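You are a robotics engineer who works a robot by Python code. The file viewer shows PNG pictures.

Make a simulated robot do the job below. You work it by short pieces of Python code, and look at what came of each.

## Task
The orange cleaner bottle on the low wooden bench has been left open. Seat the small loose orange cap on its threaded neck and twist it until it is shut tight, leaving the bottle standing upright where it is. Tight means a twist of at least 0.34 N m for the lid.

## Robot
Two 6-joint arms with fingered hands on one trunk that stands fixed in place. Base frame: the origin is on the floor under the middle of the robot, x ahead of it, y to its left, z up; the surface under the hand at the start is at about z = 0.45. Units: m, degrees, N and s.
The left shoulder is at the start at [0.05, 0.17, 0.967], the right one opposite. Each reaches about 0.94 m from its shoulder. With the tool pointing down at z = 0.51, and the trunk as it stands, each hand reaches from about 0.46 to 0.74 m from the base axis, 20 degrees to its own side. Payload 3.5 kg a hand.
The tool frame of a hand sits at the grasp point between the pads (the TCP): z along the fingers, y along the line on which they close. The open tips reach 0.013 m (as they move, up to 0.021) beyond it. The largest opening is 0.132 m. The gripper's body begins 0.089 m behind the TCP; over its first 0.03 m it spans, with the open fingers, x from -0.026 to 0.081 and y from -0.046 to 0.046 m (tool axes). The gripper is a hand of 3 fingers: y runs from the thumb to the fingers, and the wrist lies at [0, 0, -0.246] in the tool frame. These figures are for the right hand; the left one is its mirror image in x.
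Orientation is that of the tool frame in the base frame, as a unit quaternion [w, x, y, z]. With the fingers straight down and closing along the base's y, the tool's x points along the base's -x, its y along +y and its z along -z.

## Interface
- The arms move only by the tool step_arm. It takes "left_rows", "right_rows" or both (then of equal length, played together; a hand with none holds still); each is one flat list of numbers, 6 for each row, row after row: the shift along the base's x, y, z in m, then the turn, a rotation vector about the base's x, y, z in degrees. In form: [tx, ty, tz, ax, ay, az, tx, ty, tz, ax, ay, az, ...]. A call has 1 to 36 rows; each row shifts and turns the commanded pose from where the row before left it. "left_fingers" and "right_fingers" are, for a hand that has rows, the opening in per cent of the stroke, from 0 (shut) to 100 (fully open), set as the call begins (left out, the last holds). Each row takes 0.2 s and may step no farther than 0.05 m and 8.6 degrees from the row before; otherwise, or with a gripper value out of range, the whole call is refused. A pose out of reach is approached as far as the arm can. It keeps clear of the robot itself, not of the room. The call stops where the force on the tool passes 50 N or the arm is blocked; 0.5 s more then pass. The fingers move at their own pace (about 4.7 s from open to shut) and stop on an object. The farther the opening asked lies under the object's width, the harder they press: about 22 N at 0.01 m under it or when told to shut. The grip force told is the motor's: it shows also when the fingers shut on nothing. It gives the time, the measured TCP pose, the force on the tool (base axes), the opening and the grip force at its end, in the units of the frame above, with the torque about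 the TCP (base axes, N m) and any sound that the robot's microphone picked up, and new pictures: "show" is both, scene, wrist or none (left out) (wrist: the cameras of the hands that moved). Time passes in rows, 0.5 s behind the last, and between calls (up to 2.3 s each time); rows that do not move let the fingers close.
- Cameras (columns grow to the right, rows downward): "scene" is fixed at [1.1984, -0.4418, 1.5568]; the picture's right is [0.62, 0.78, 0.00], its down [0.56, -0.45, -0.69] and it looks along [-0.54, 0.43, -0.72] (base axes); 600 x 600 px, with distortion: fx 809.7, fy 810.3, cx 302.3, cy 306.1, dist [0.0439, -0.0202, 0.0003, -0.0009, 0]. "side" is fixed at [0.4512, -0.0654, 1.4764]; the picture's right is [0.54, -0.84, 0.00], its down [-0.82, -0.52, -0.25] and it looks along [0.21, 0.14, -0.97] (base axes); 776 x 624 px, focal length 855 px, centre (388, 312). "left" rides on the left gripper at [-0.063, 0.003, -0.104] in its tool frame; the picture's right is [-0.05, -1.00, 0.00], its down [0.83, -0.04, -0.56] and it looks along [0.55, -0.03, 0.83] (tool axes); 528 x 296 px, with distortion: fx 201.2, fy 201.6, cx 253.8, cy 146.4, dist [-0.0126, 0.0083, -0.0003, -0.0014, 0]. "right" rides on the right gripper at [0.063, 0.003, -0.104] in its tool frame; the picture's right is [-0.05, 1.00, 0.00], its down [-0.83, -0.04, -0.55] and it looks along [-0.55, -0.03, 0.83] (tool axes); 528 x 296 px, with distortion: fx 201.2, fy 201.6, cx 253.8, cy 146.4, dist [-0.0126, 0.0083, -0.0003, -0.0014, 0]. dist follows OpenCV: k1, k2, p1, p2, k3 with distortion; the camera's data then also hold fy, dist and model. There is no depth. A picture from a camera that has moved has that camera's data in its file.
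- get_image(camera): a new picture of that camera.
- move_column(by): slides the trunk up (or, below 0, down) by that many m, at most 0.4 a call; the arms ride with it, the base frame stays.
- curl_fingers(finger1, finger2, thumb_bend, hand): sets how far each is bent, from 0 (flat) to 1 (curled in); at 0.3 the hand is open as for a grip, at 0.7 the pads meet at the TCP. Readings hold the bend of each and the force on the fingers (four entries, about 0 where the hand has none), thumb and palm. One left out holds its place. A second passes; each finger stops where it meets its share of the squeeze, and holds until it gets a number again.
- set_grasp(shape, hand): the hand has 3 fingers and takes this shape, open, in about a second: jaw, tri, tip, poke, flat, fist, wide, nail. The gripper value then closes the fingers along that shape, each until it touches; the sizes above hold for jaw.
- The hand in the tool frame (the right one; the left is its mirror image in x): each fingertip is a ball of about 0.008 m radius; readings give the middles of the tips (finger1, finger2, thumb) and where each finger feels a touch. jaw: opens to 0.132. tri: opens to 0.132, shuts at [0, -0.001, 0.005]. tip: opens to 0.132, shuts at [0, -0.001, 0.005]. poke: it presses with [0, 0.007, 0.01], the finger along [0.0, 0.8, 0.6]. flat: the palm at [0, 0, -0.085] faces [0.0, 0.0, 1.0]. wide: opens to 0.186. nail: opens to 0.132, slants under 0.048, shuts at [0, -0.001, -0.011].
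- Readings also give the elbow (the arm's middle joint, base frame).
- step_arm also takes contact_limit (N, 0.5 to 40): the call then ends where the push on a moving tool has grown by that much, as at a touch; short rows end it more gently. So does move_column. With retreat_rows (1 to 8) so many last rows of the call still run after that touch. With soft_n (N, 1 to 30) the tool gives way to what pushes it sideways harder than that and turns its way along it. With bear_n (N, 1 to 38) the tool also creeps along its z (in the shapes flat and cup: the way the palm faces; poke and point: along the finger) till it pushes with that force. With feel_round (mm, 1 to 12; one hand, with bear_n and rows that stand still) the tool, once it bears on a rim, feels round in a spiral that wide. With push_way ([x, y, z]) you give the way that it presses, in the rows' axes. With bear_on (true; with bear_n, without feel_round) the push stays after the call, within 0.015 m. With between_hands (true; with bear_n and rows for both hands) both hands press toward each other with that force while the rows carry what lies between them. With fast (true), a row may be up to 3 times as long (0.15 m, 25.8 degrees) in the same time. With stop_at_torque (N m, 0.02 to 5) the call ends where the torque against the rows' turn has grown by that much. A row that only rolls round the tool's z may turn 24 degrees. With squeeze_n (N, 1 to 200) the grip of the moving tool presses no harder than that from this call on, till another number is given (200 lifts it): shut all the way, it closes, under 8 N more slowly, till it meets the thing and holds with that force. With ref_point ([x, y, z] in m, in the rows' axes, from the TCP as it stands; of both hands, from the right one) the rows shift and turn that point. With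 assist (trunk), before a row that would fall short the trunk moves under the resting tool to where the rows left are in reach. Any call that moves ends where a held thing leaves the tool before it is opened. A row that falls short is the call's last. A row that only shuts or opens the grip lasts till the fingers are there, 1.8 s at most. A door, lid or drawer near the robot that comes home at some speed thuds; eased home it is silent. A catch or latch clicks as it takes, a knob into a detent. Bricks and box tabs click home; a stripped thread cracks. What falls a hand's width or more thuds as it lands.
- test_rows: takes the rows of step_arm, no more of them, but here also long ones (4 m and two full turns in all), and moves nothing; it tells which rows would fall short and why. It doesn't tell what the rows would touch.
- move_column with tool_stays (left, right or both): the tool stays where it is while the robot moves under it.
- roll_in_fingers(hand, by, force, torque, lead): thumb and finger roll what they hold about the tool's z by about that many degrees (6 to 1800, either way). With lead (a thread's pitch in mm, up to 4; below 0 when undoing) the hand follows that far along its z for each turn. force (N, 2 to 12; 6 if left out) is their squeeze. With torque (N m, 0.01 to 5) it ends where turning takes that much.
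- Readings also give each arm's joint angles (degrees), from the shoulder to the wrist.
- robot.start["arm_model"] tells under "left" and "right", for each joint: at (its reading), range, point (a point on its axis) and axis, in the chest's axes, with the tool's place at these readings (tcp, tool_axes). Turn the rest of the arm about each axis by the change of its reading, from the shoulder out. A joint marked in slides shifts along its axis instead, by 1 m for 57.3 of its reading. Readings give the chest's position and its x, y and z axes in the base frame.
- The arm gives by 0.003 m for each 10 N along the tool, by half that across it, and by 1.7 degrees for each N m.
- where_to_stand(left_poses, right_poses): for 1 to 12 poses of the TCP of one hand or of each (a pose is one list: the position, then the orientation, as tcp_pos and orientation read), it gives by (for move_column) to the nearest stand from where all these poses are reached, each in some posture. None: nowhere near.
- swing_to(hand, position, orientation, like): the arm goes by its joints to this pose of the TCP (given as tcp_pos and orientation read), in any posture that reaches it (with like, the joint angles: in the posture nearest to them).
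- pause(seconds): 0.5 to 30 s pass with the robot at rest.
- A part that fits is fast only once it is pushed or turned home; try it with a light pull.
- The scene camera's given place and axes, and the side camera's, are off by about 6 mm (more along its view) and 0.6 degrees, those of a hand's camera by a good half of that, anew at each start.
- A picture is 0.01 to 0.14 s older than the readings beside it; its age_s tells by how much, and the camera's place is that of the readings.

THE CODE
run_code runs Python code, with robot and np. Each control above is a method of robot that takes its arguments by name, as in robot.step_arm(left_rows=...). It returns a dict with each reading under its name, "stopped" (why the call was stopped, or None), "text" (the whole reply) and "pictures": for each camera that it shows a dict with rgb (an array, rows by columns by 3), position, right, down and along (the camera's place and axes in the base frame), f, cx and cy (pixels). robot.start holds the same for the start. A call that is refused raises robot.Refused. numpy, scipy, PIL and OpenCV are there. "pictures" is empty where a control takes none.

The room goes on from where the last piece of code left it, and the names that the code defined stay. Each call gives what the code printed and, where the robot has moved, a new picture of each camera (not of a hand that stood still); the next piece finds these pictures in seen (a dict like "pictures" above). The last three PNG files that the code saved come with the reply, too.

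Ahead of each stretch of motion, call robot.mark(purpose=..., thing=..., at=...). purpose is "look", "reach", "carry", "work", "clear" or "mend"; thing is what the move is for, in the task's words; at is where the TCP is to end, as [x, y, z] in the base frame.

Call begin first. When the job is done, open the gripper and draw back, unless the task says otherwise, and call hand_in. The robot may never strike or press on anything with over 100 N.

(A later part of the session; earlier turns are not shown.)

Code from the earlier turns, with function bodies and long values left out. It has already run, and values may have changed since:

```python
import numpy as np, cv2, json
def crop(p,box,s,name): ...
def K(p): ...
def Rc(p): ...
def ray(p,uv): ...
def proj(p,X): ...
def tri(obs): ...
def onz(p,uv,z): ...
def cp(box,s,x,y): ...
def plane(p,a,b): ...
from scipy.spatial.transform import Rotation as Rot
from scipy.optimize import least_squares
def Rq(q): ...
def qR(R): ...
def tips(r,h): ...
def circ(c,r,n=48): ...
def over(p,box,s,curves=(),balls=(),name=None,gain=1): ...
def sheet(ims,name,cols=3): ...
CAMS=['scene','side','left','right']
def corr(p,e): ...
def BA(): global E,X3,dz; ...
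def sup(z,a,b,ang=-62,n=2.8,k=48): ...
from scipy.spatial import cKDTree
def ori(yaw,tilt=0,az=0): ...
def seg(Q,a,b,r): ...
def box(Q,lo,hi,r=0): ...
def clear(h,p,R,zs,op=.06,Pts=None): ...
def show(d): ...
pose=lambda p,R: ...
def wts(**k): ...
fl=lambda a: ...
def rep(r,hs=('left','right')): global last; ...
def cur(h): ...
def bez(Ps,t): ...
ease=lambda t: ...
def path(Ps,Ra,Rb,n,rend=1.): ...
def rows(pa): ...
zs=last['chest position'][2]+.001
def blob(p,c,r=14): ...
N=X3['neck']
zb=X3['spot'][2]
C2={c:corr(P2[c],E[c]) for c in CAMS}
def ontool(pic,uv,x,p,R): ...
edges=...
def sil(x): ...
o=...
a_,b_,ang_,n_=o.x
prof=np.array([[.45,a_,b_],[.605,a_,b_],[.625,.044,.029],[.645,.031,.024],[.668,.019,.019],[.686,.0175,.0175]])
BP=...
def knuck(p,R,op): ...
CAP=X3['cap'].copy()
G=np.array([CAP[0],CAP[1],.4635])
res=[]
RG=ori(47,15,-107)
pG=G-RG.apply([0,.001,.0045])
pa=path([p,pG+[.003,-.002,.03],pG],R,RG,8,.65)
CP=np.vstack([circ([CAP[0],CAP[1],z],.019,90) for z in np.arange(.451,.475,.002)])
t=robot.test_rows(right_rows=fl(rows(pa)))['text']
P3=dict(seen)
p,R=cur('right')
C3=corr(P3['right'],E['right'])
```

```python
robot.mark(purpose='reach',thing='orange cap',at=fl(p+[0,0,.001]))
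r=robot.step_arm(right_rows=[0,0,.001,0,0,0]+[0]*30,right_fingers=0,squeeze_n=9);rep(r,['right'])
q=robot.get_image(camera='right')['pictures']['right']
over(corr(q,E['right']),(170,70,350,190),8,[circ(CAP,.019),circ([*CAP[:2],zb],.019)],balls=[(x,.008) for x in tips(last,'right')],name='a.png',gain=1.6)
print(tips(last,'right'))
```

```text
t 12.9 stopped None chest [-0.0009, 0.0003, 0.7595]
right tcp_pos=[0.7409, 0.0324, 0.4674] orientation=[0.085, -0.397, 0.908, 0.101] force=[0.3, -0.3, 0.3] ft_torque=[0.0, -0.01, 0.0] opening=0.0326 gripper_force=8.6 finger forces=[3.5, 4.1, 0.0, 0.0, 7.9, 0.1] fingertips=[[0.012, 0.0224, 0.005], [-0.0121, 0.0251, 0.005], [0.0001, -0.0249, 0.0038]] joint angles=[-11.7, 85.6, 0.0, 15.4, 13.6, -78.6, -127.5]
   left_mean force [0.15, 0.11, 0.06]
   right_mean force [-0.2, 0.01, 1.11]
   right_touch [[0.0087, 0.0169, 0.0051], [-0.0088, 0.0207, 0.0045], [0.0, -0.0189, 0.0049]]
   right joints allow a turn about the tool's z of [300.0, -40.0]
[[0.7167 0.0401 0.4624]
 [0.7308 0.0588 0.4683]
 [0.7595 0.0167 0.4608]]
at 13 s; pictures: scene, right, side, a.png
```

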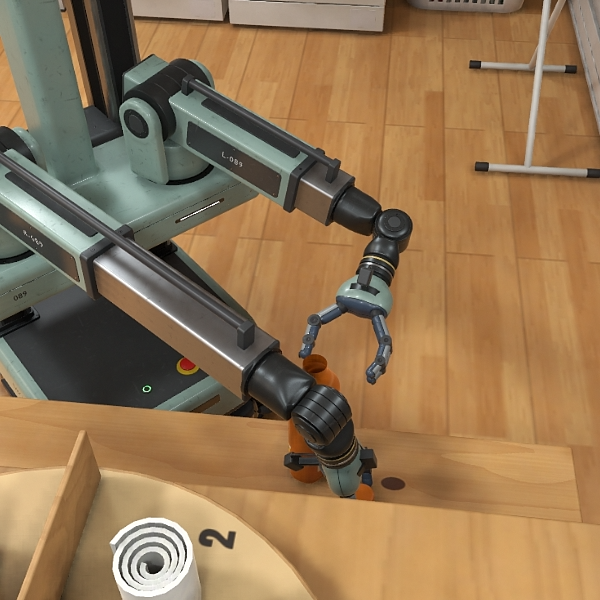

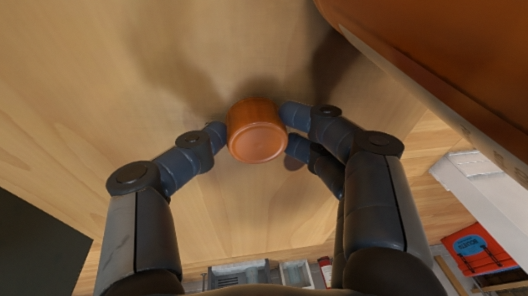

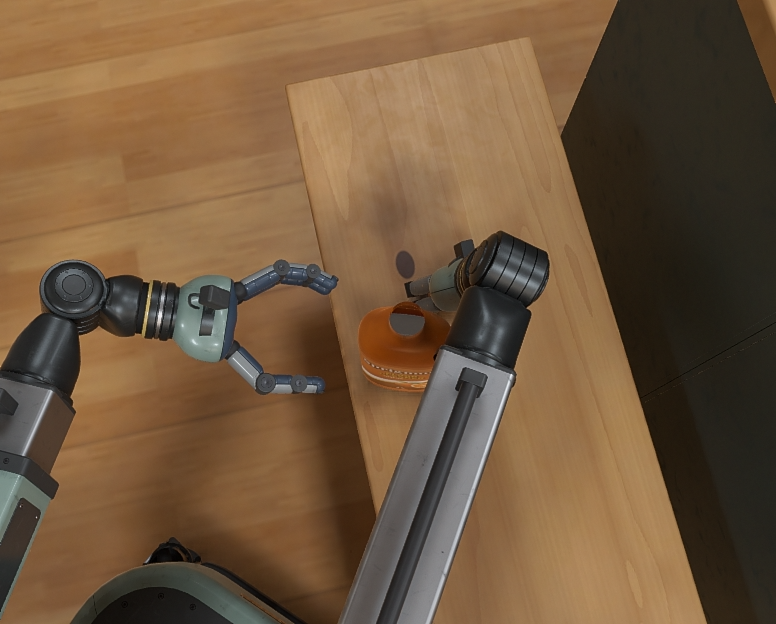

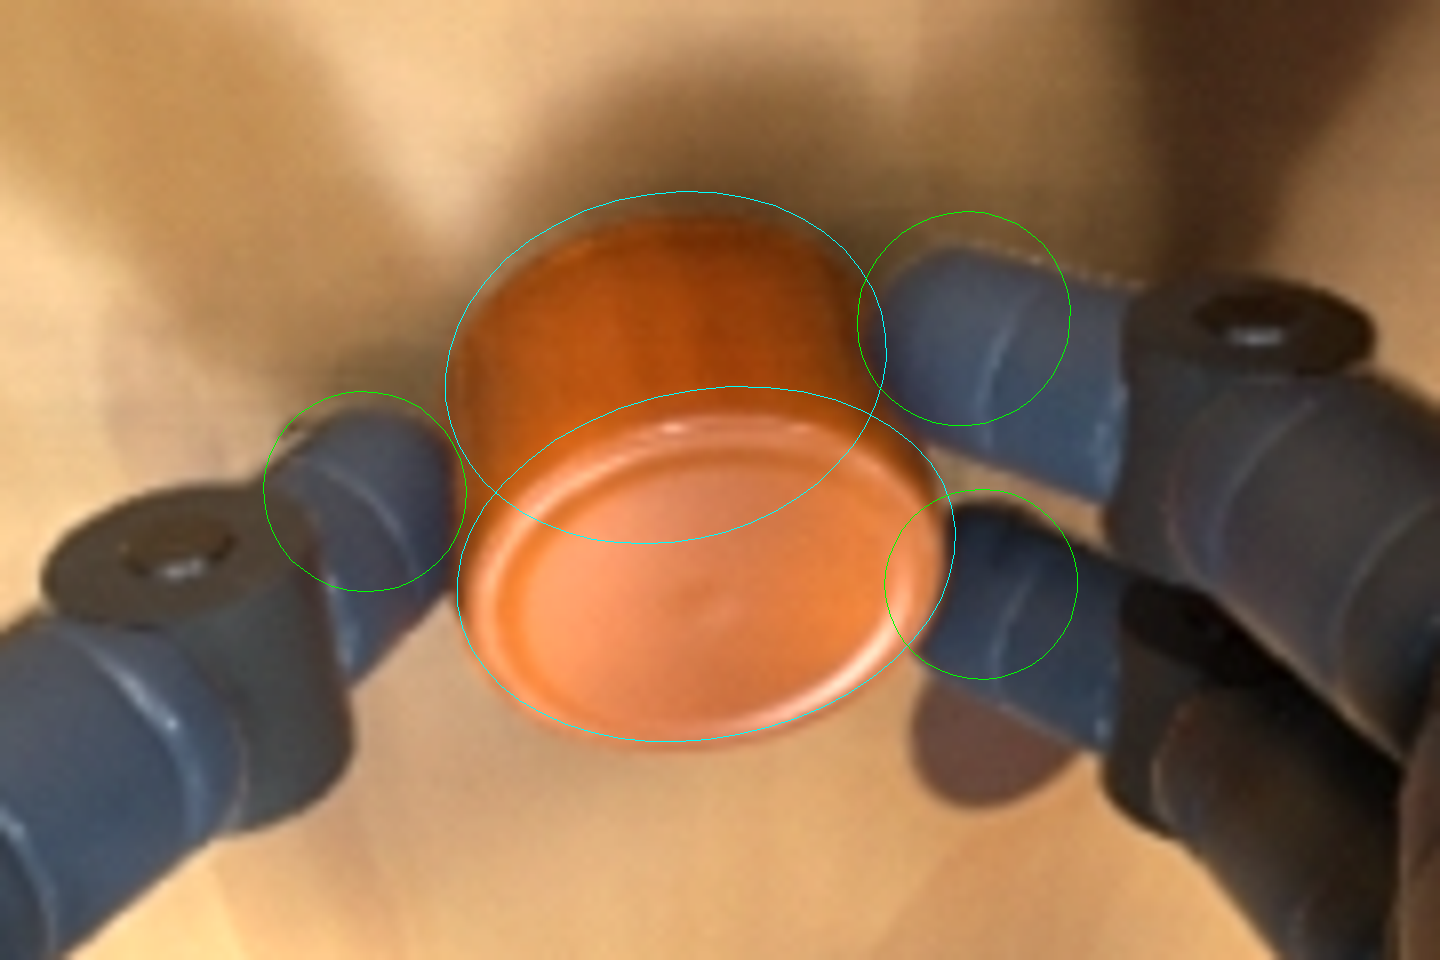

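```python
P4=dict(seen);r4=last
p,R=cur('right');Rg=R
tp=tips(last,'right')
o=least_squares(lambda x:np.hypot(*(tp[:,:2]-x[:2]).T)-x[2],[.74,.035,.025]);print('circle',o.x)
capb_t=R.inv().apply(np.array([o.x[0],o.x[1],.4503])-p);up_t=R.inv().apply([0,0,1]);print(capb_t,up_t)
RS=Rot.from_euler('z',38,degrees=True)*R
pS=N+[0,0,.016]-RS.apply(capb_t)
n=22
ps=[bez([p,p+[.004,-.008,.14],[.715,.015,.72],[.68,.025,.745],pS],ease(t)) for t in np.linspace(0,1,n+1)]
paR=[(ps[i],Rot.from_euler('z',38*ease(np.clip((i/n-.5)/.5,0,1)),degrees=True)*R) for i in range(n+1)]
RL=ori(-63,72,117);pL=np.array([N[0],N[1],.555])-RL.apply([0,-.001,.002])
pl,Rl=cur('left');paL=[(pl,Rl)]*10+path([pl,pL],Rl,RL,n-10)
T=cKDTree(BP);ok=True
for (p,R) in paR:
    c=clear('right',p,R,zs,.036);cb=p+R.apply(capb_t);d=T.query(circ(cb,.019))[0].min();k=knuck(p,R,.036)
    print(p,round(k,3),round(d,3),show(c));ok&=min(k,d,c['body'],c['cam'],c['fing'])>.005 and c['L']<.694
t=robot.test_rows(right_rows=fl(rows(paR)),left_rows=fl(rows(paL)))['text'];print(t,ok)
if ok and t.startswith('every'):
    robot.mark(purpose='carry',thing='orange cap',at=fl(pS))
    r=robot.step_arm(right_rows=fl(rows(paR)),left_rows=fl(rows(paL)),left_fingers=62);rep(r);print(pS,pL)
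```

```text
circle [0.742  0.0357 0.0257]
[ 0.0009 -0.0007  0.0174] [-0.2347  0.116  -0.9651]
[0.7409 0.0324 0.4674] 0.014 0.051 fing=0.013 body=0.006 cam=0.019 wr=0.021 fa=0.020 L=0.689 pitch=78.365
[0.7412 0.0316 0.4817] 0.014 0.051 fing=0.014 body=0.008 cam=0.020 wr=0.025 fa=0.022 L=0.689 pitch=79.535
[0.7412 0.0306 0.4988] 0.013 0.051 fing=0.013 body=0.009 cam=0.021 wr=0.031 fa=0.024 L=0.688 pitch=80.936
[0.7407 0.0294 0.5182] 0.012 0.05 fing=0.013 body=0.011 cam=0.021 wr=0.040 fa=0.034 L=0.686 pitch=82.525
[0.7396 0.0281 0.5392] 0.011 0.049 fing=0.014 body=0.014 cam=0.025 wr=0.047 fa=0.049 L=0.685 pitch=84.254
[0.7379 0.0268 0.5613] 0.009 0.047 fing=0.016 body=0.021 cam=0.033 wr=0.051 fa=0.067 L=0.684 pitch=86.075
[0.7353 0.0255 0.5838] 0.009 0.044 fing=0.018 body=0.027 cam=0.044 wr=0.060 fa=0.086 L=0.683 pitch=87.937
[0.7319 0.0243 0.6061] 0.011 0.04 fing=0.018 body=0.028 cam=0.052 wr=0.072 fa=0.105 L=0.682 pitch=89.789
[0.7276 0.0233 0.6276] 0.011 0.037 fing=0.018 body=0.037 cam=0.055 wr=0.085 fa=0.123 L=0.680 pitch=91.583
[0.7226 0.0225 0.6477] 0.01 0.035 fing=0.018 body=0.051 cam=0.065 wr=0.100 fa=0.141 L=0.679 pitch=93.278
[0.7169 0.0219 0.666 ] 0.013 0.035 fing=0.018 body=0.066 cam=0.077 wr=0.114 fa=0.157 L=0.677 pitch=94.835
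[0.7105 0.0216 0.6821] 0.011 0.035 fing=0.015 body=0.080 cam=0.089 wr=0.126 fa=0.171 L=0.674 pitch=96.227
[0.7036 0.0216 0.6957] 0.019 0.031 fing=0.010 body=0.093 cam=0.101 wr=0.138 fa=0.182 L=0.673 pitch=97.902
[0.6964 0.0219 0.7068] 0.029 0.025 fing=0.006 body=0.103 cam=0.112 wr=0.147 fa=0.192 L=0.672 pitch=99.546
[0.689  0.0223 0.7152] 0.038 0.021 fing=0.008 body=0.111 cam=0.120 wr=0.154 fa=0.199 L=0.671 pitch=101.127
[0.6814 0.0229 0.721 ] 0.044 0.02 fing=0.013 body=0.117 cam=0.126 wr=0.159 fa=0.205 L=0.670 pitch=102.616
[0.6739 0.0235 0.7246] 0.047 0.021 fing=0.017 body=0.120 cam=0.129 wr=0.162 fa=0.208 L=0.669 pitch=103.990
[0.6666 0.0242 0.7261] 0.048 0.023 fing=0.020 body=0.122 cam=0.131 wr=0.163 fa=0.209 L=0.667 pitch=105.230
[0.6596 0.0248 0.7259] 0.049 0.023 fing=0.019 body=0.121 cam=0.131 wr=0.162 fa=0.210 L=0.665 pitch=106.319
[0.653  0.0253 0.7244] 0.048 0.021 fing=0.016 body=0.120 cam=0.130 wr=0.160 fa=0.209 L=0.663 pitch=107.243
[0.6471 0.0257 0.7222] 0.048 0.019 fing=0.014 body=0.117 cam=0.127 wr=0.157 fa=0.207 L=0.660 pitch=107.989
[0.6419 0.0259 0.7195] 0.047 0.016 fing=0.012 body=0.114 cam=0.124 wr=0.154 fa=0.206 L=0.658 pitch=108.548
[0.6375 0.0261 0.7168] 0.046 0.014 fing=0.007 body=0.111 cam=0.121 wr=0.151 fa=0.204 L=0.655 pitch=108.911
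every row is in reach
left fingertips at the last pose, as now bent (base frame): [[0.688, 0.048, 0.565], [0.684, 0.055, 0.542], [0.589, 0.003, 0.554]]
right fingertips at the last pose, as now bent (base frame): [[0.615, 0.017, 0.713], [0.614, 0.04, 0.719], [0.662, 0.025, 0.712]] True
t 17.9 stopped None chest [-0.0009, 0.0002, 0.7595]
left tcp_pos=[0.6367, 0.0311, 0.5543] orientation=[0.501, 0.422, 0.69, -0.307] force=[-0.1, 1.0, -0.2] ft_torque=[-0.03, 0.02, -0.01] opening=0.0808 gripper_force=0.1 finger forces=[0.0, 0.0, 0.0, 0.0, 0.0, 0.0] fingertips=[[-0.0116, 0.0479, 0.0051], [0.0123, 0.0479, 0.005], [0.0, -0.0487, 0.0033]] joint angles=[8.2, 75.3, 0.0, 4.7, 76.2, -67.9, -8.9]
right tcp_pos=[0.6374, 0.0241, 0.7186] orientation=[0.049, -0.669, 0.731, 0.122] force=[-0.2, 0.6, -0.6] ft_torque=[-0.01, -0.03, 0.02] opening=0.0327 gripper_force=9.6 finger forces=[3.6, 3.9, 0.0, 0.0, 7.6, 0.1] fingertips=[[0.012, 0.0224, 0.005], [-0.0121, 0.0251, 0.005], [0.0001, -0.0249, 0.0038]] joint angles=[-12.5, 107.5, 0.0, 13.5, 15.9, -109.0, -157.5]
   right_touch [[0.0087, 0.0167, 0.0041], [-0.0086, 0.0195, 0.0038], [0.0001, -0.0187, 0.0048]]
   left joints allow a turn about the tool's z of [160.0, -180.0]
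   right joints allow a turn about the tool's z of [330.0, -10.0]
[0.6375 0.0261 0.7168] [0.6364 0.0315 0.5556]
at 18 s; pictures: scene, right, left, side
```

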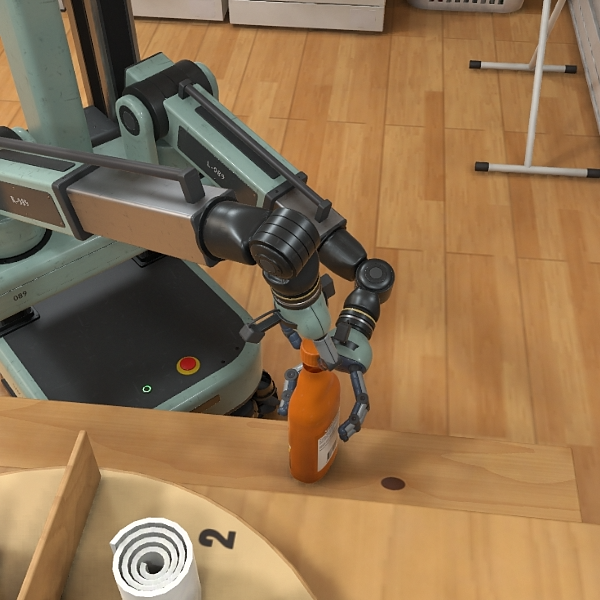

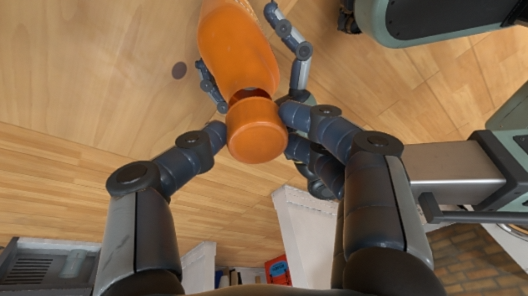

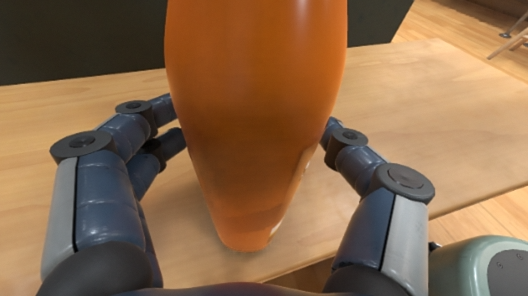

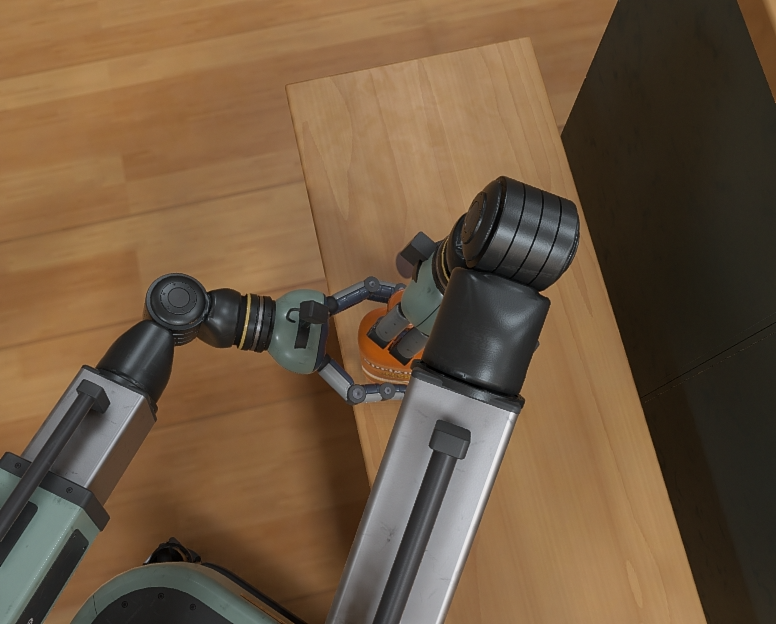

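```python
P5=dict(seen);r5=last
pl,Rl=cur('left');print(Rl.inv().apply(np.array([N[0],N[1],.553])-pl))
C5={c:corr(P5[c],E[c]) for c in CAMS}
def capc(r):
    p=np.array(r['right_tcp_pos']);R=Rq(r['right_orientation']);cb=p+R.apply(capb_t)
    return [circ(cb,.019),circ(cb+R.apply(up_t)*.0235,.019)]
body=[sup(.553,a_,b_,ang_,2.7)]
bl=[(x,.0075) for x in tips(last,'left')]
over(C5['right'],(170,0,350,180),7,capc(last)+[circ(N,.017)]+body,bl,name='a.png',gain=1.2)
over(C5['scene'],(265,320,385,450),9,capc(last)+[circ(N,.017)]+body,bl,name='b.png',gain=1.2)
over(C5['left'],(100,0,420,270),4,body,bl,name='c.png',gain=1.2)
```

```text
[ 0.0008 -0.001   0.0017]
at 18 s; pictures: a.png, b.png, c.png
```

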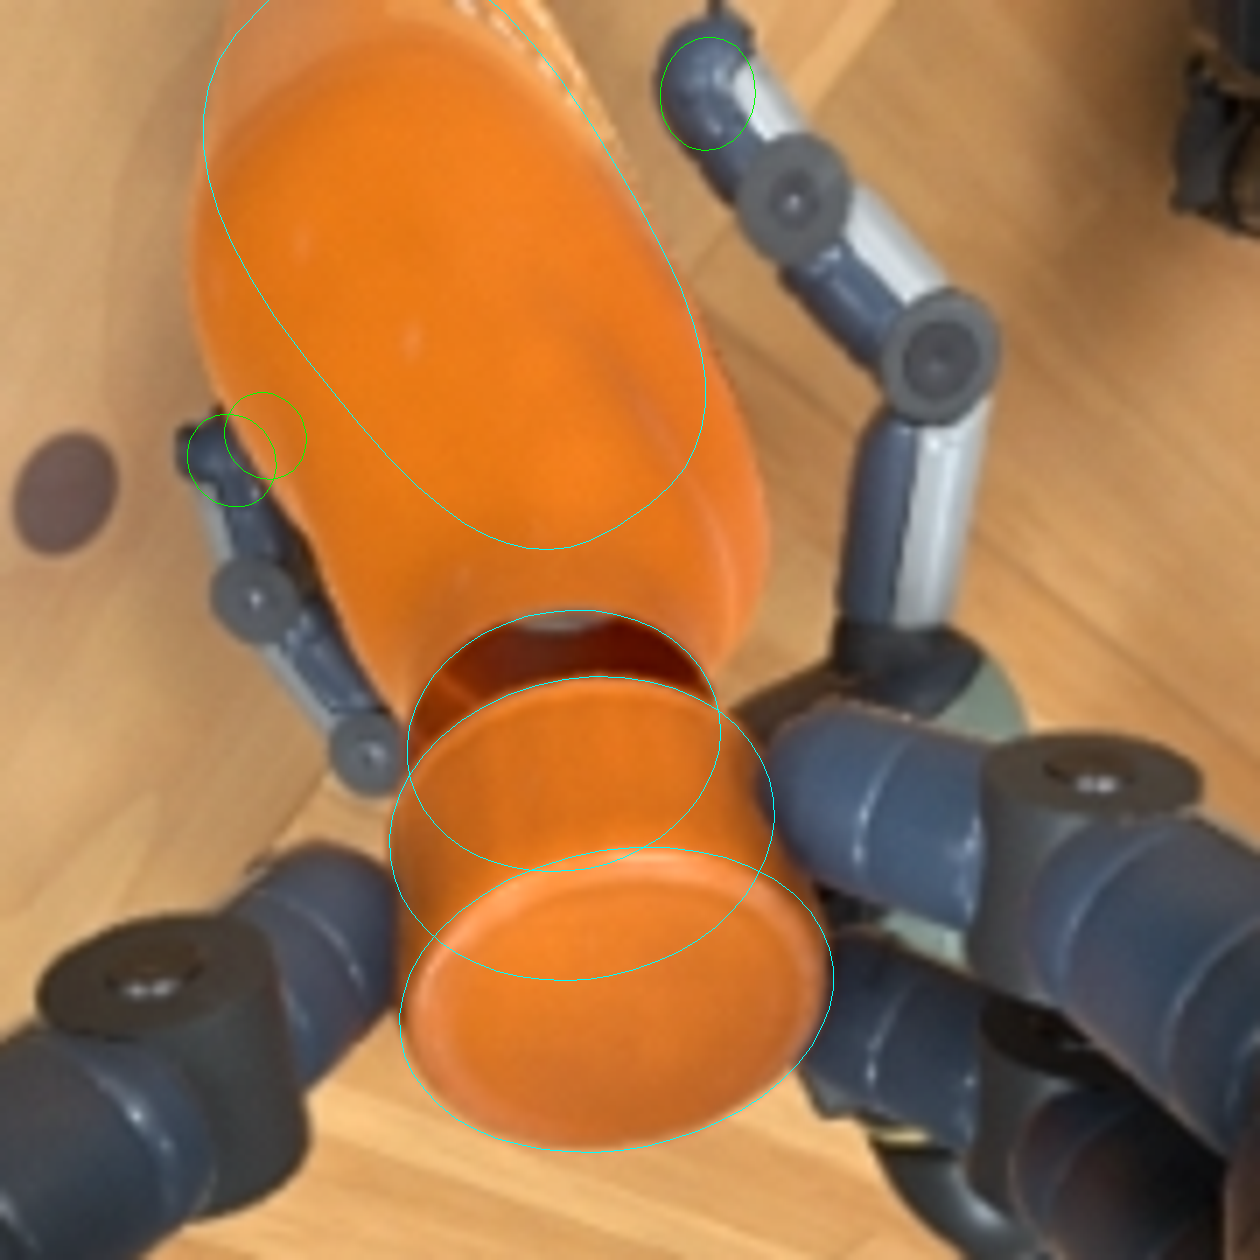

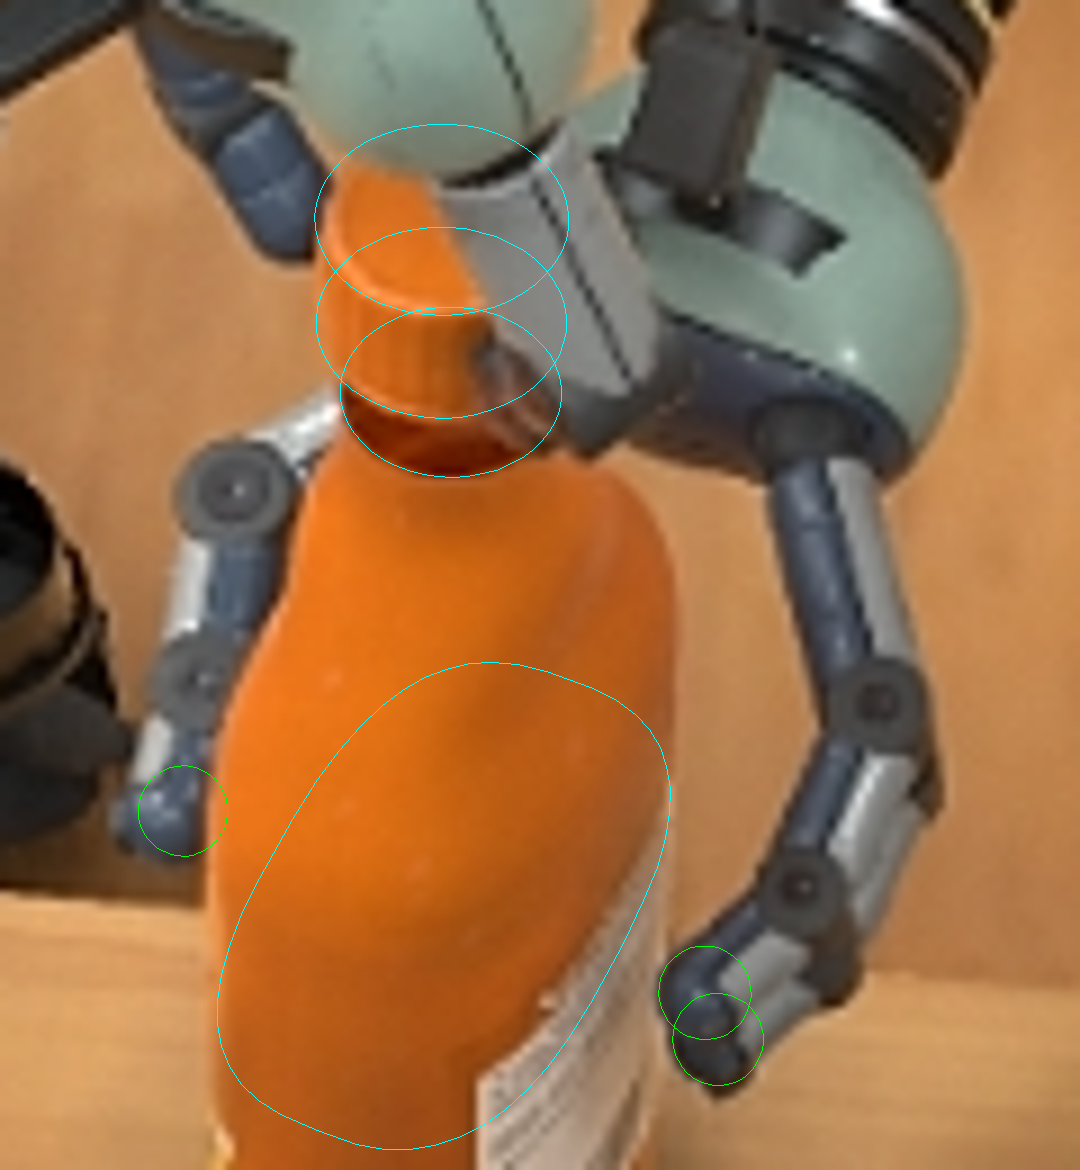

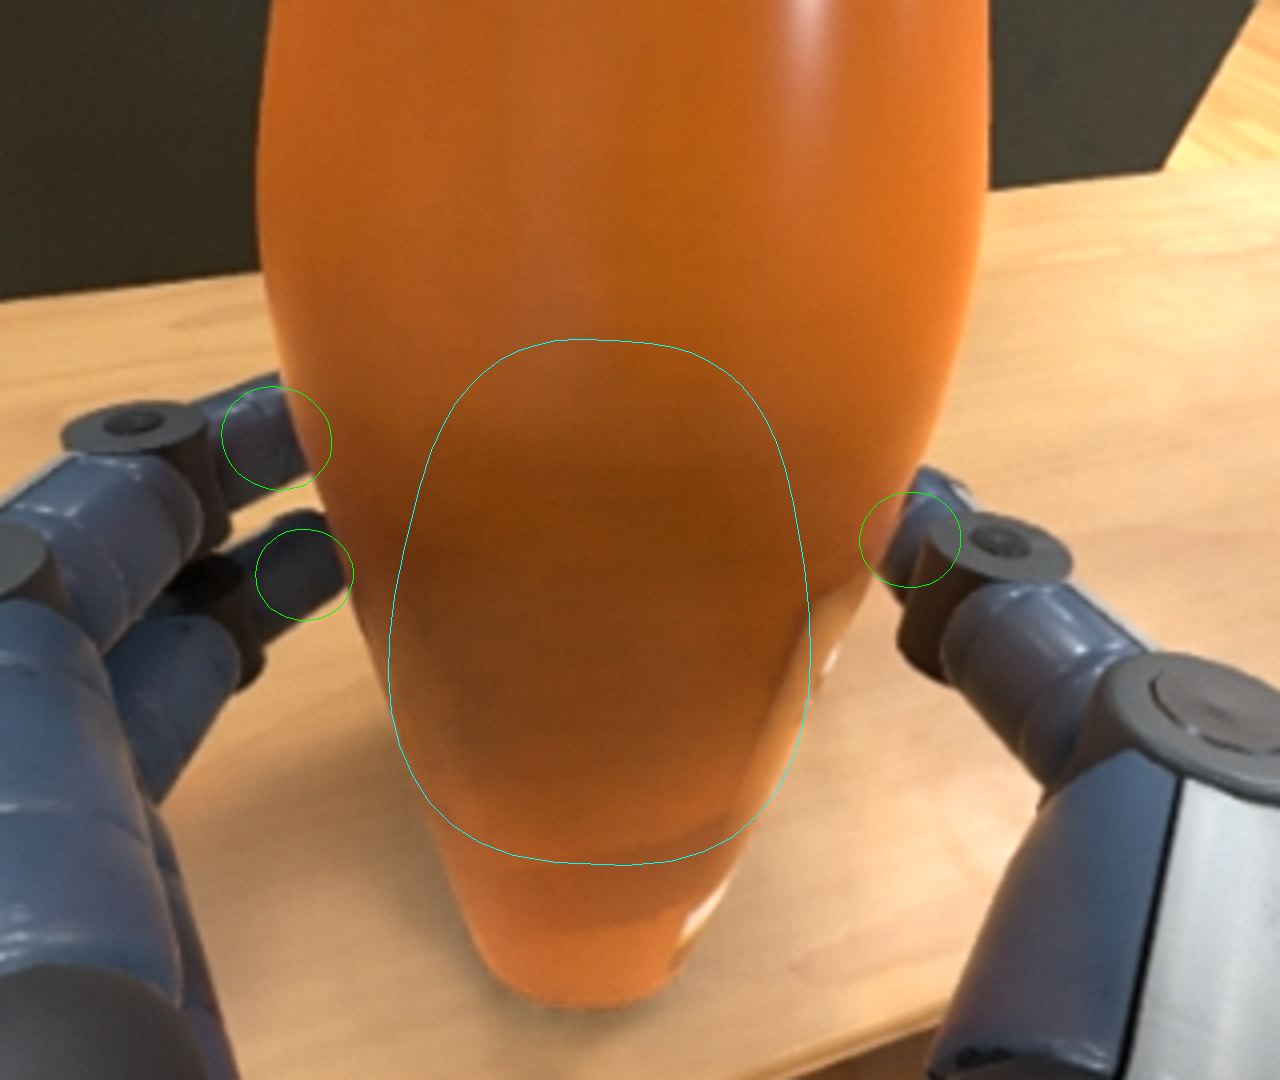

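```python
robot.mark(purpose='reach',thing='orange cleaner bottle',at=fl(pl))
r=robot.step_arm(left_rows=[0]*42,left_fingers=0);rep(r)
P6={c:robot.get_image(camera=c)['pictures'][c] for c in('right','scene')};r6=last
C6={c:corr(P6[c],E[c]) for c in P6}
sheet([over(C5['right'],(210,75,300,175),8,capc(r5)+[circ(N,.017)]),over(C6['right'],(210,75,300,175),8,capc(last)+[circ(N,.017)])],'a.png',2)
sheet([over(C5['scene'],(290,330,340,385),14,capc(r5)+[circ(N,.017)]),over(C6['scene'],(290,330,340,385),14,capc(last)+[circ(N,.017)])],'b.png',2)
```

```text
t 20.9 stopped None chest [-0.0009, 0.0002, 0.7595]
left tcp_pos=[0.6369, 0.0308, 0.5542] orientation=[0.501, 0.421, 0.691, -0.305] force=[1.4, -0.4, -0.4] ft_torque=[0.04, 0.01, 0.07] opening=0.0546 gripper_force=22.4 finger forces=[11.0, 10.9, 0.0, 0.0, 21.5, 0.0] fingertips=[[-0.0114, 0.0344, 0.0046], [0.0118, 0.0348, 0.0045], [-0.0006, -0.0371, 0.0044]] joint angles=[8.1, 75.3, 0.0, 4.7, 76.2, -67.7, -8.9]
right tcp_pos=[0.6384, 0.0236, 0.7179] orientation=[0.05, -0.669, 0.731, 0.123] force=[0.0, -0.5, 0.3] ft_torque=[0.03, 0.01, 0.02] opening=0.0327 gripper_force=9.2 finger forces=[3.6, 4.0, 0.1, 0.0, 7.6, 0.1] fingertips=[[0.012, 0.0224, 0.005], [-0.0121, 0.0251, 0.005], [0.0001, -0.0249, 0.0038]] joint angles=[-12.4, 107.6, 0.0, 13.5, 15.9, -109.1, -157.5]
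   left_mean force [0.82, -0.37, 0.13]
   left_touch [[-0.0108, 0.0289, 0.006], [0.0113, 0.0306, 0.0051], [0.0004, -0.0305, 0.0038]]
   right_mean force [-0.07, -0.05, -0.23]
   right_touch [[0.0084, 0.0167, 0.0051], [-0.0089, 0.0202, 0.0038], [0.0007, -0.0189, 0.0046]]
   left joints allow a turn about the tool's z of [160.0, -180.0]
at 21 s; pictures: scene, left, side, a.png, b.png
```

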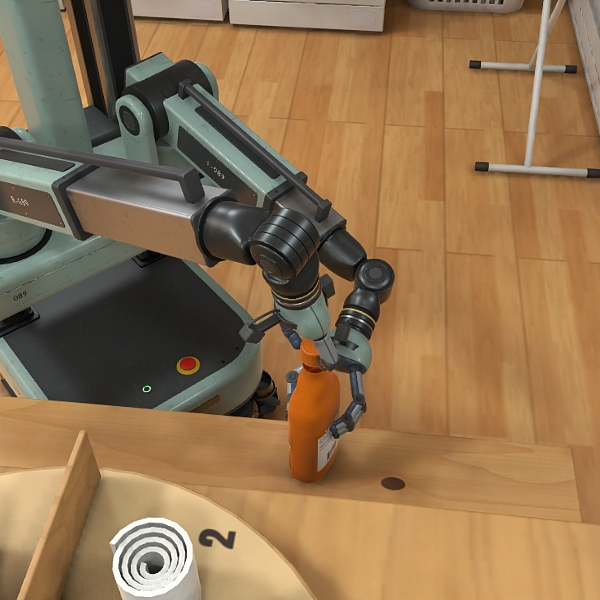

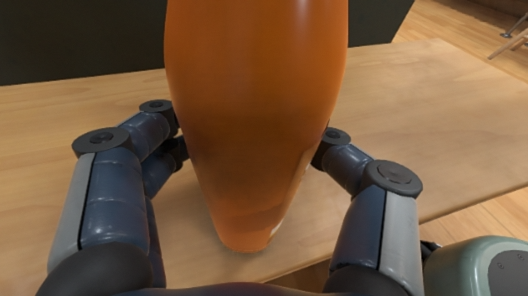

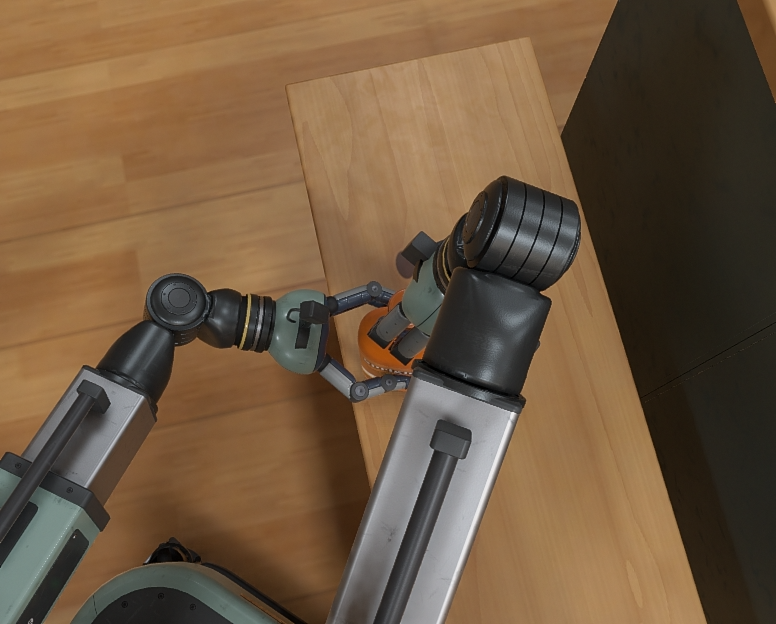

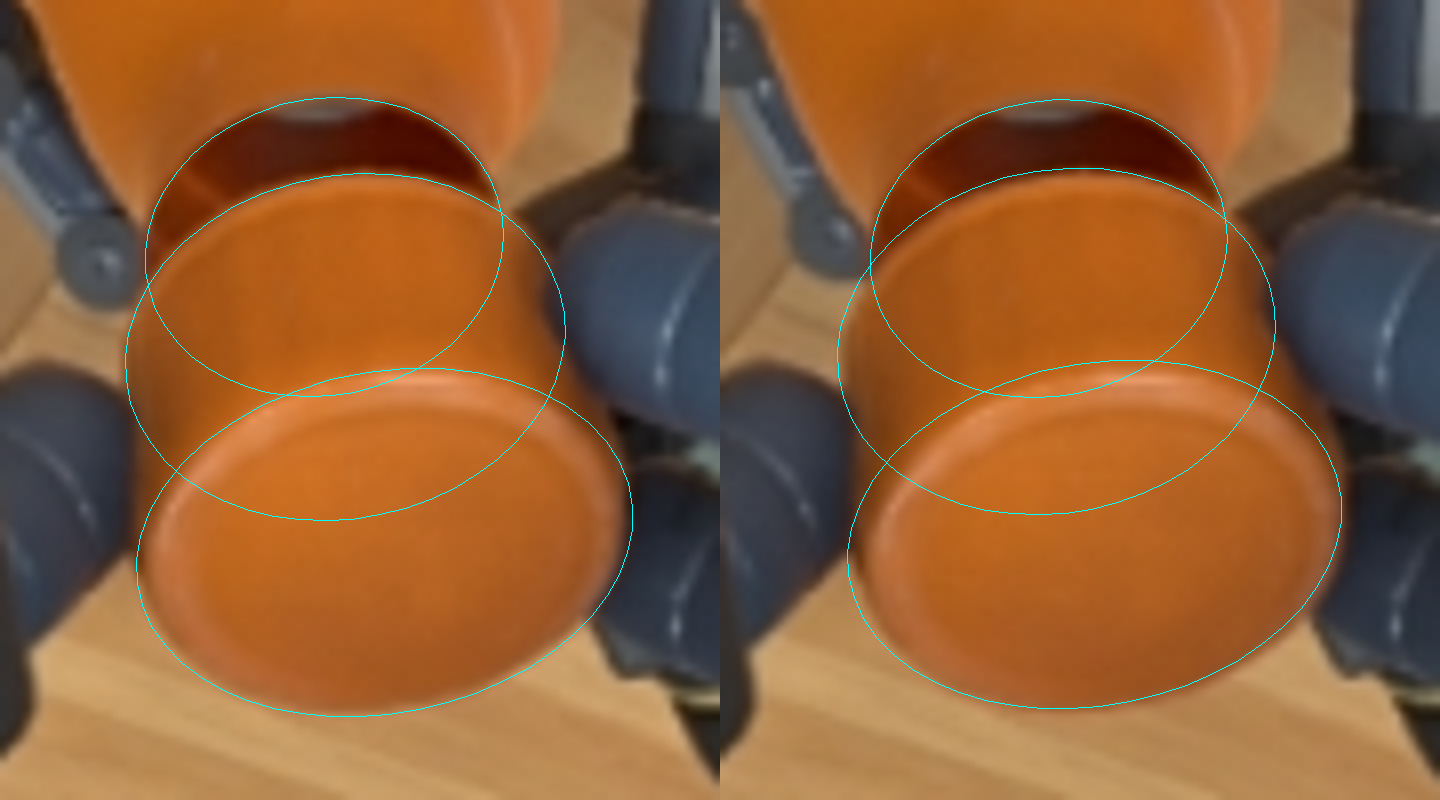

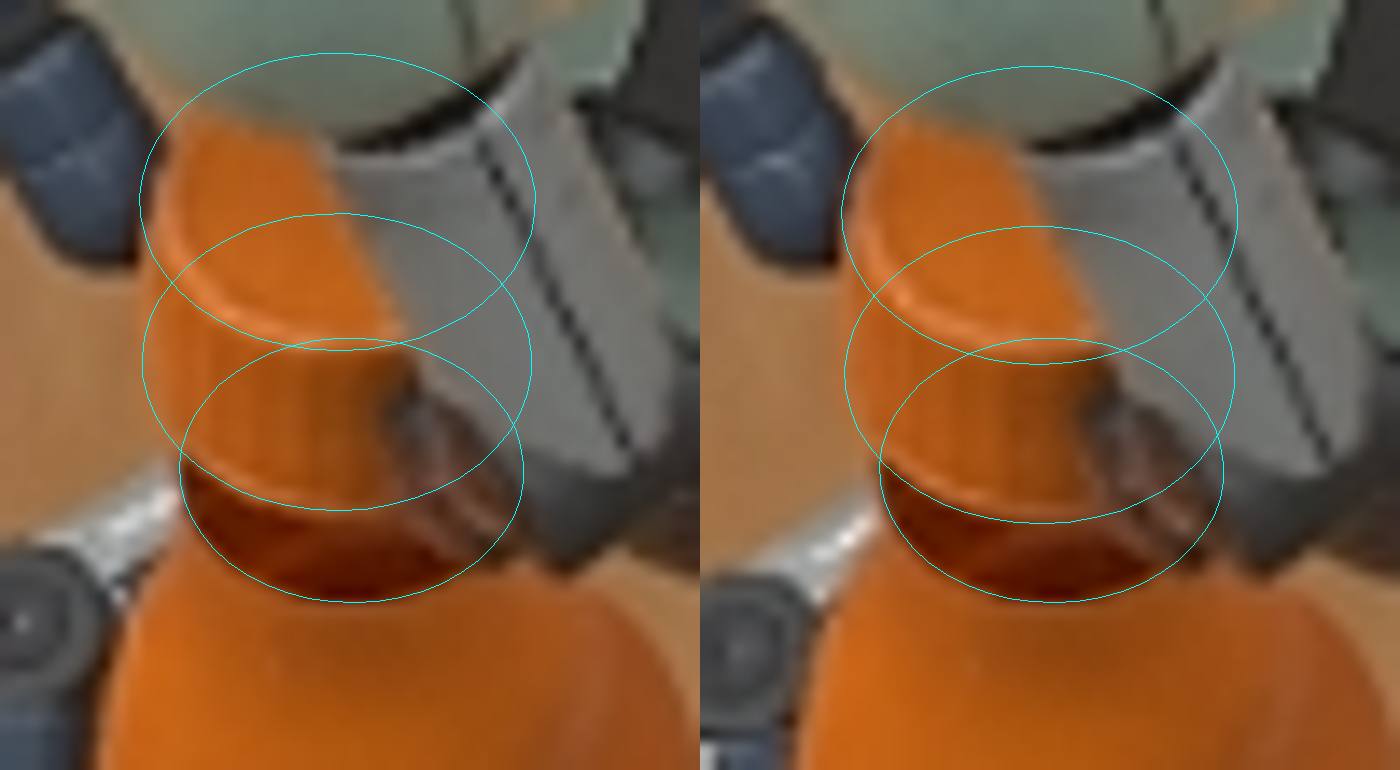

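```python
def capb(r): return np.array(r['right_tcp_pos'])+Rq(r['right_orientation']).apply(capb_t)
cb=(capb(r5)+capb(r6))/2;d=N-cb;print(d,Rq(last['right_orientation']).apply(up_t))
rw=[[d[0]/2,d[1]/2,-.003,0,0,0]]*2+[[0,0,-.003,0,0,0]]*2+[[0,0,-.0012,0,0,0]]*20
robot.mark(purpose='carry',thing='orange cap',at=fl(np.array(last['right_tcp_pos'])+d-[0,0,.005]))
r=robot.step_arm(right_rows=fl(rw),contact_limit=3);rep(r);print('cap bottom - neck',capb(r)-N)
def look():
    q={c:corr(robot.get_image(camera=c)['pictures'][c],E[c]) for c in('right','scene')}
    cs=capc(last)+[circ(N,.017)]
    sheet([over(q['right'],(205,70,305,170),7,cs),over(q['scene'],(290,335,340,385),14,cs),over(q['right'],(205,70,305,170),7),over(q['scene'],(290,335,340,385),14)],'a.png',2)
    return q
q7=look()
```

```text
[-0.0005  0.0022 -0.0175] [-0.0033 -0.0029  1.    ]
t 24.1 stopped stopped in row 14 (right hand): the force on the tool changed by as much as was asked; the commanded pose now lies on the row's line, as far along as the tool got chest [-0.0009, 0.0002, 0.7595]
left tcp_pos=[0.6368, 0.0311, 0.5544] orientation=[0.5, 0.422, 0.691, -0.306] force=[1.3, 0.7, 0.2] ft_torque=[-0.04, 0.01, 0.03] opening=0.0546 gripper_force=21.8 finger forces=[11.1, 10.9, 0.0, 0.0, 20.8, 0.0] fingertips=[[-0.0114, 0.0344, 0.0046], [0.0118, 0.0348, 0.0045], [-0.0006, -0.0371, 0.0044]] joint angles=[8.2, 75.3, 0.0, 4.7, 76.2, -67.9, -8.9]
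right tcp_pos=[0.6379, 0.0258, 0.6978] orientation=[0.05, -0.669, 0.731, 0.123] force=[-1.0, -0.7, 0.0] ft_torque=[-0.01, -0.02, 0.0] opening=0.0322 gripper_force=9.1 finger forces=[4.5, 4.5, 0.1, 0.1, 8.4, 0.1] fingertips=[[0.012, 0.0224, 0.005], [-0.0121, 0.0251, 0.005], [0.0001, -0.0249, 0.0038]] joint angles=[-12.6, 105.9, 0.0, 13.2, 15.7, -107.4, -157.8]
   left_touch [[-0.0107, 0.0292, 0.0051], [0.0109, 0.0304, 0.0053], [-0.0014, -0.0308, 0.0029]]
   right_touch [[0.0093, 0.0177, 0.0045], [-0.0095, 0.0199, 0.0041], [0.0005, -0.0189, 0.0049]]
   right joints allow a turn about the tool's z of [330.0, -10.0]
   stopped in row 14 (right hand) the force on the tool changed by as much as was asked; the commanded pose now lies on the row's line, as far along as the tool got
cap bottom - neck [ 0.0005 -0.0002 -0.003 ]
at 24 s; pictures: scene, right, side, a.png
```

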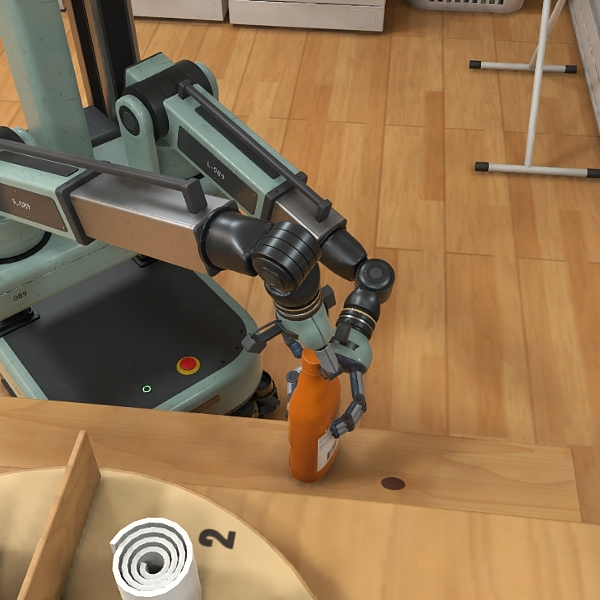

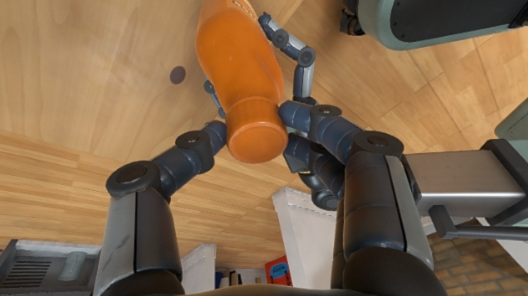

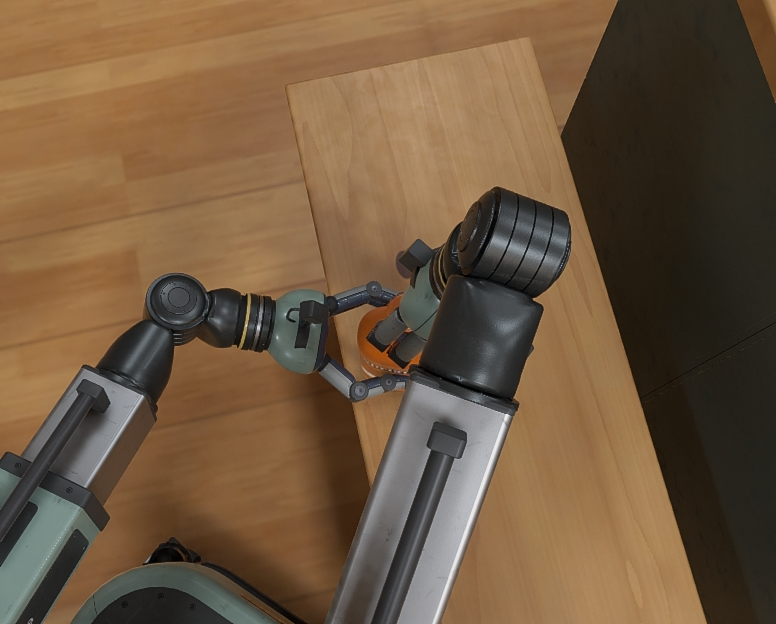

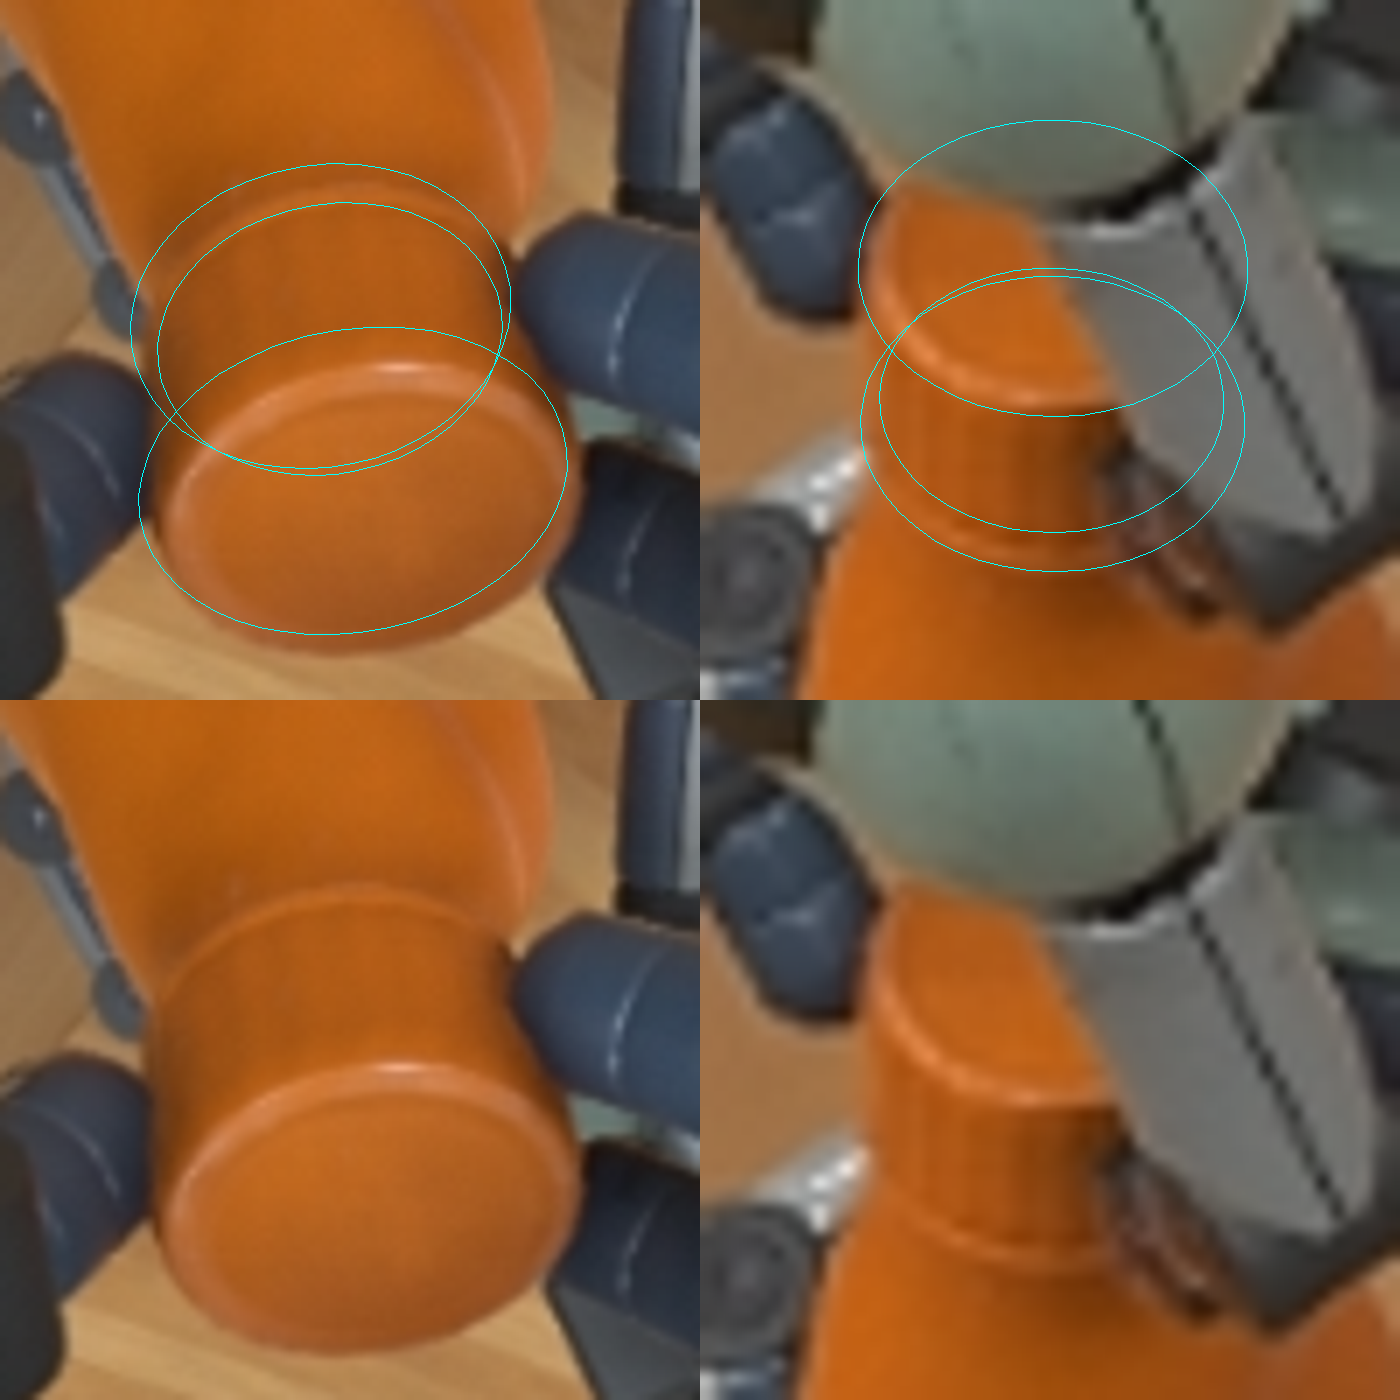

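```python
r7=last
sheet([over(C6['right'],(215,85,300,170),8),over(q7['right'],(215,85,300,170),8)],'a.png',2)
print(q7['right']['position']-C6['right']['position'],np.array(r7['right_tcp_pos'])-r6['right_tcp_pos'])
p,R=cur('right');ref=R.apply(capb_t);print(ref)
def cone(p,R,c,deg,n):
    out=[]
    for a in np.linspace(0,deg,n+1):
        Z=Rot.from_euler('z',-a,degrees=True);out.append((c+Z.apply(p-c),Z*R))
    return out
pa=cone(p,R,p+ref,280,35)
print(robot.test_rows(right_rows=fl(rows(pa)))['text'])
for i in range(0,36,3): print(i*8,show(clear('right',*pa[i],zs,.036)))
```

```text
[-0.0008  0.003  -0.0177] [-0.0005  0.0022 -0.0201]
[-0.001   0.0033 -0.0171]
right hand would fall short: row 29, 30, 31, 32, 33, 34 (row 29: joint 5 at its end (1 is at the shoulder); short by 0.002 m and 8.0 degrees; the last pose is in reach with the trunk moved by 0.1 m; with assist the robot looks for a place from which the rows are in reach)
right fingertips at the last pose, as now bent (base frame): [[0.645, 0.007, 0.694], [0.621, 0.01, 0.7], [0.645, 0.055, 0.692]]
0 fing=-0.004 body=0.093 cam=0.103 wr=0.133 fa=0.189 L=0.649 pitch=107.103
24 fing=-0.004 body=0.093 cam=0.103 wr=0.133 fa=0.197 L=0.622 pitch=101.517
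48 fing=-0.004 body=0.093 cam=0.103 wr=0.133 fa=0.207 L=0.598 pitch=96.546
72 fing=-0.004 body=0.093 cam=0.103 wr=0.132 fa=0.211 L=0.583 pitch=93.211
96 fing=-0.004 body=0.093 cam=0.103 wr=0.132 fa=0.212 L=0.579 pitch=92.344
120 fing=-0.005 body=0.093 cam=0.103 wr=0.132 fa=0.211 L=0.587 pitch=94.182
144 fing=-0.005 body=0.093 cam=0.103 wr=0.132 fa=0.203 L=0.606 pitch=98.228
168 fing=-0.005 body=0.093 cam=0.103 wr=0.132 fa=0.194 L=0.632 pitch=103.539
192 fing=-0.005 body=0.093 cam=0.103 wr=0.132 fa=0.186 L=0.659 pitch=109.105
216 fing=-0.005 body=0.093 cam=0.103 wr=0.133 fa=0.180 L=0.684 pitch=114.046
240 fing=-0.005 body=0.093 cam=0.103 wr=0.133 fa=0.177 L=0.701 pitch=117.649
264 fing=-0.005 body=0.093 cam=0.103 wr=0.133 fa=0.175 L=0.709 pitch=119.387
at 24 s; pictures: scene, side, a.png
```

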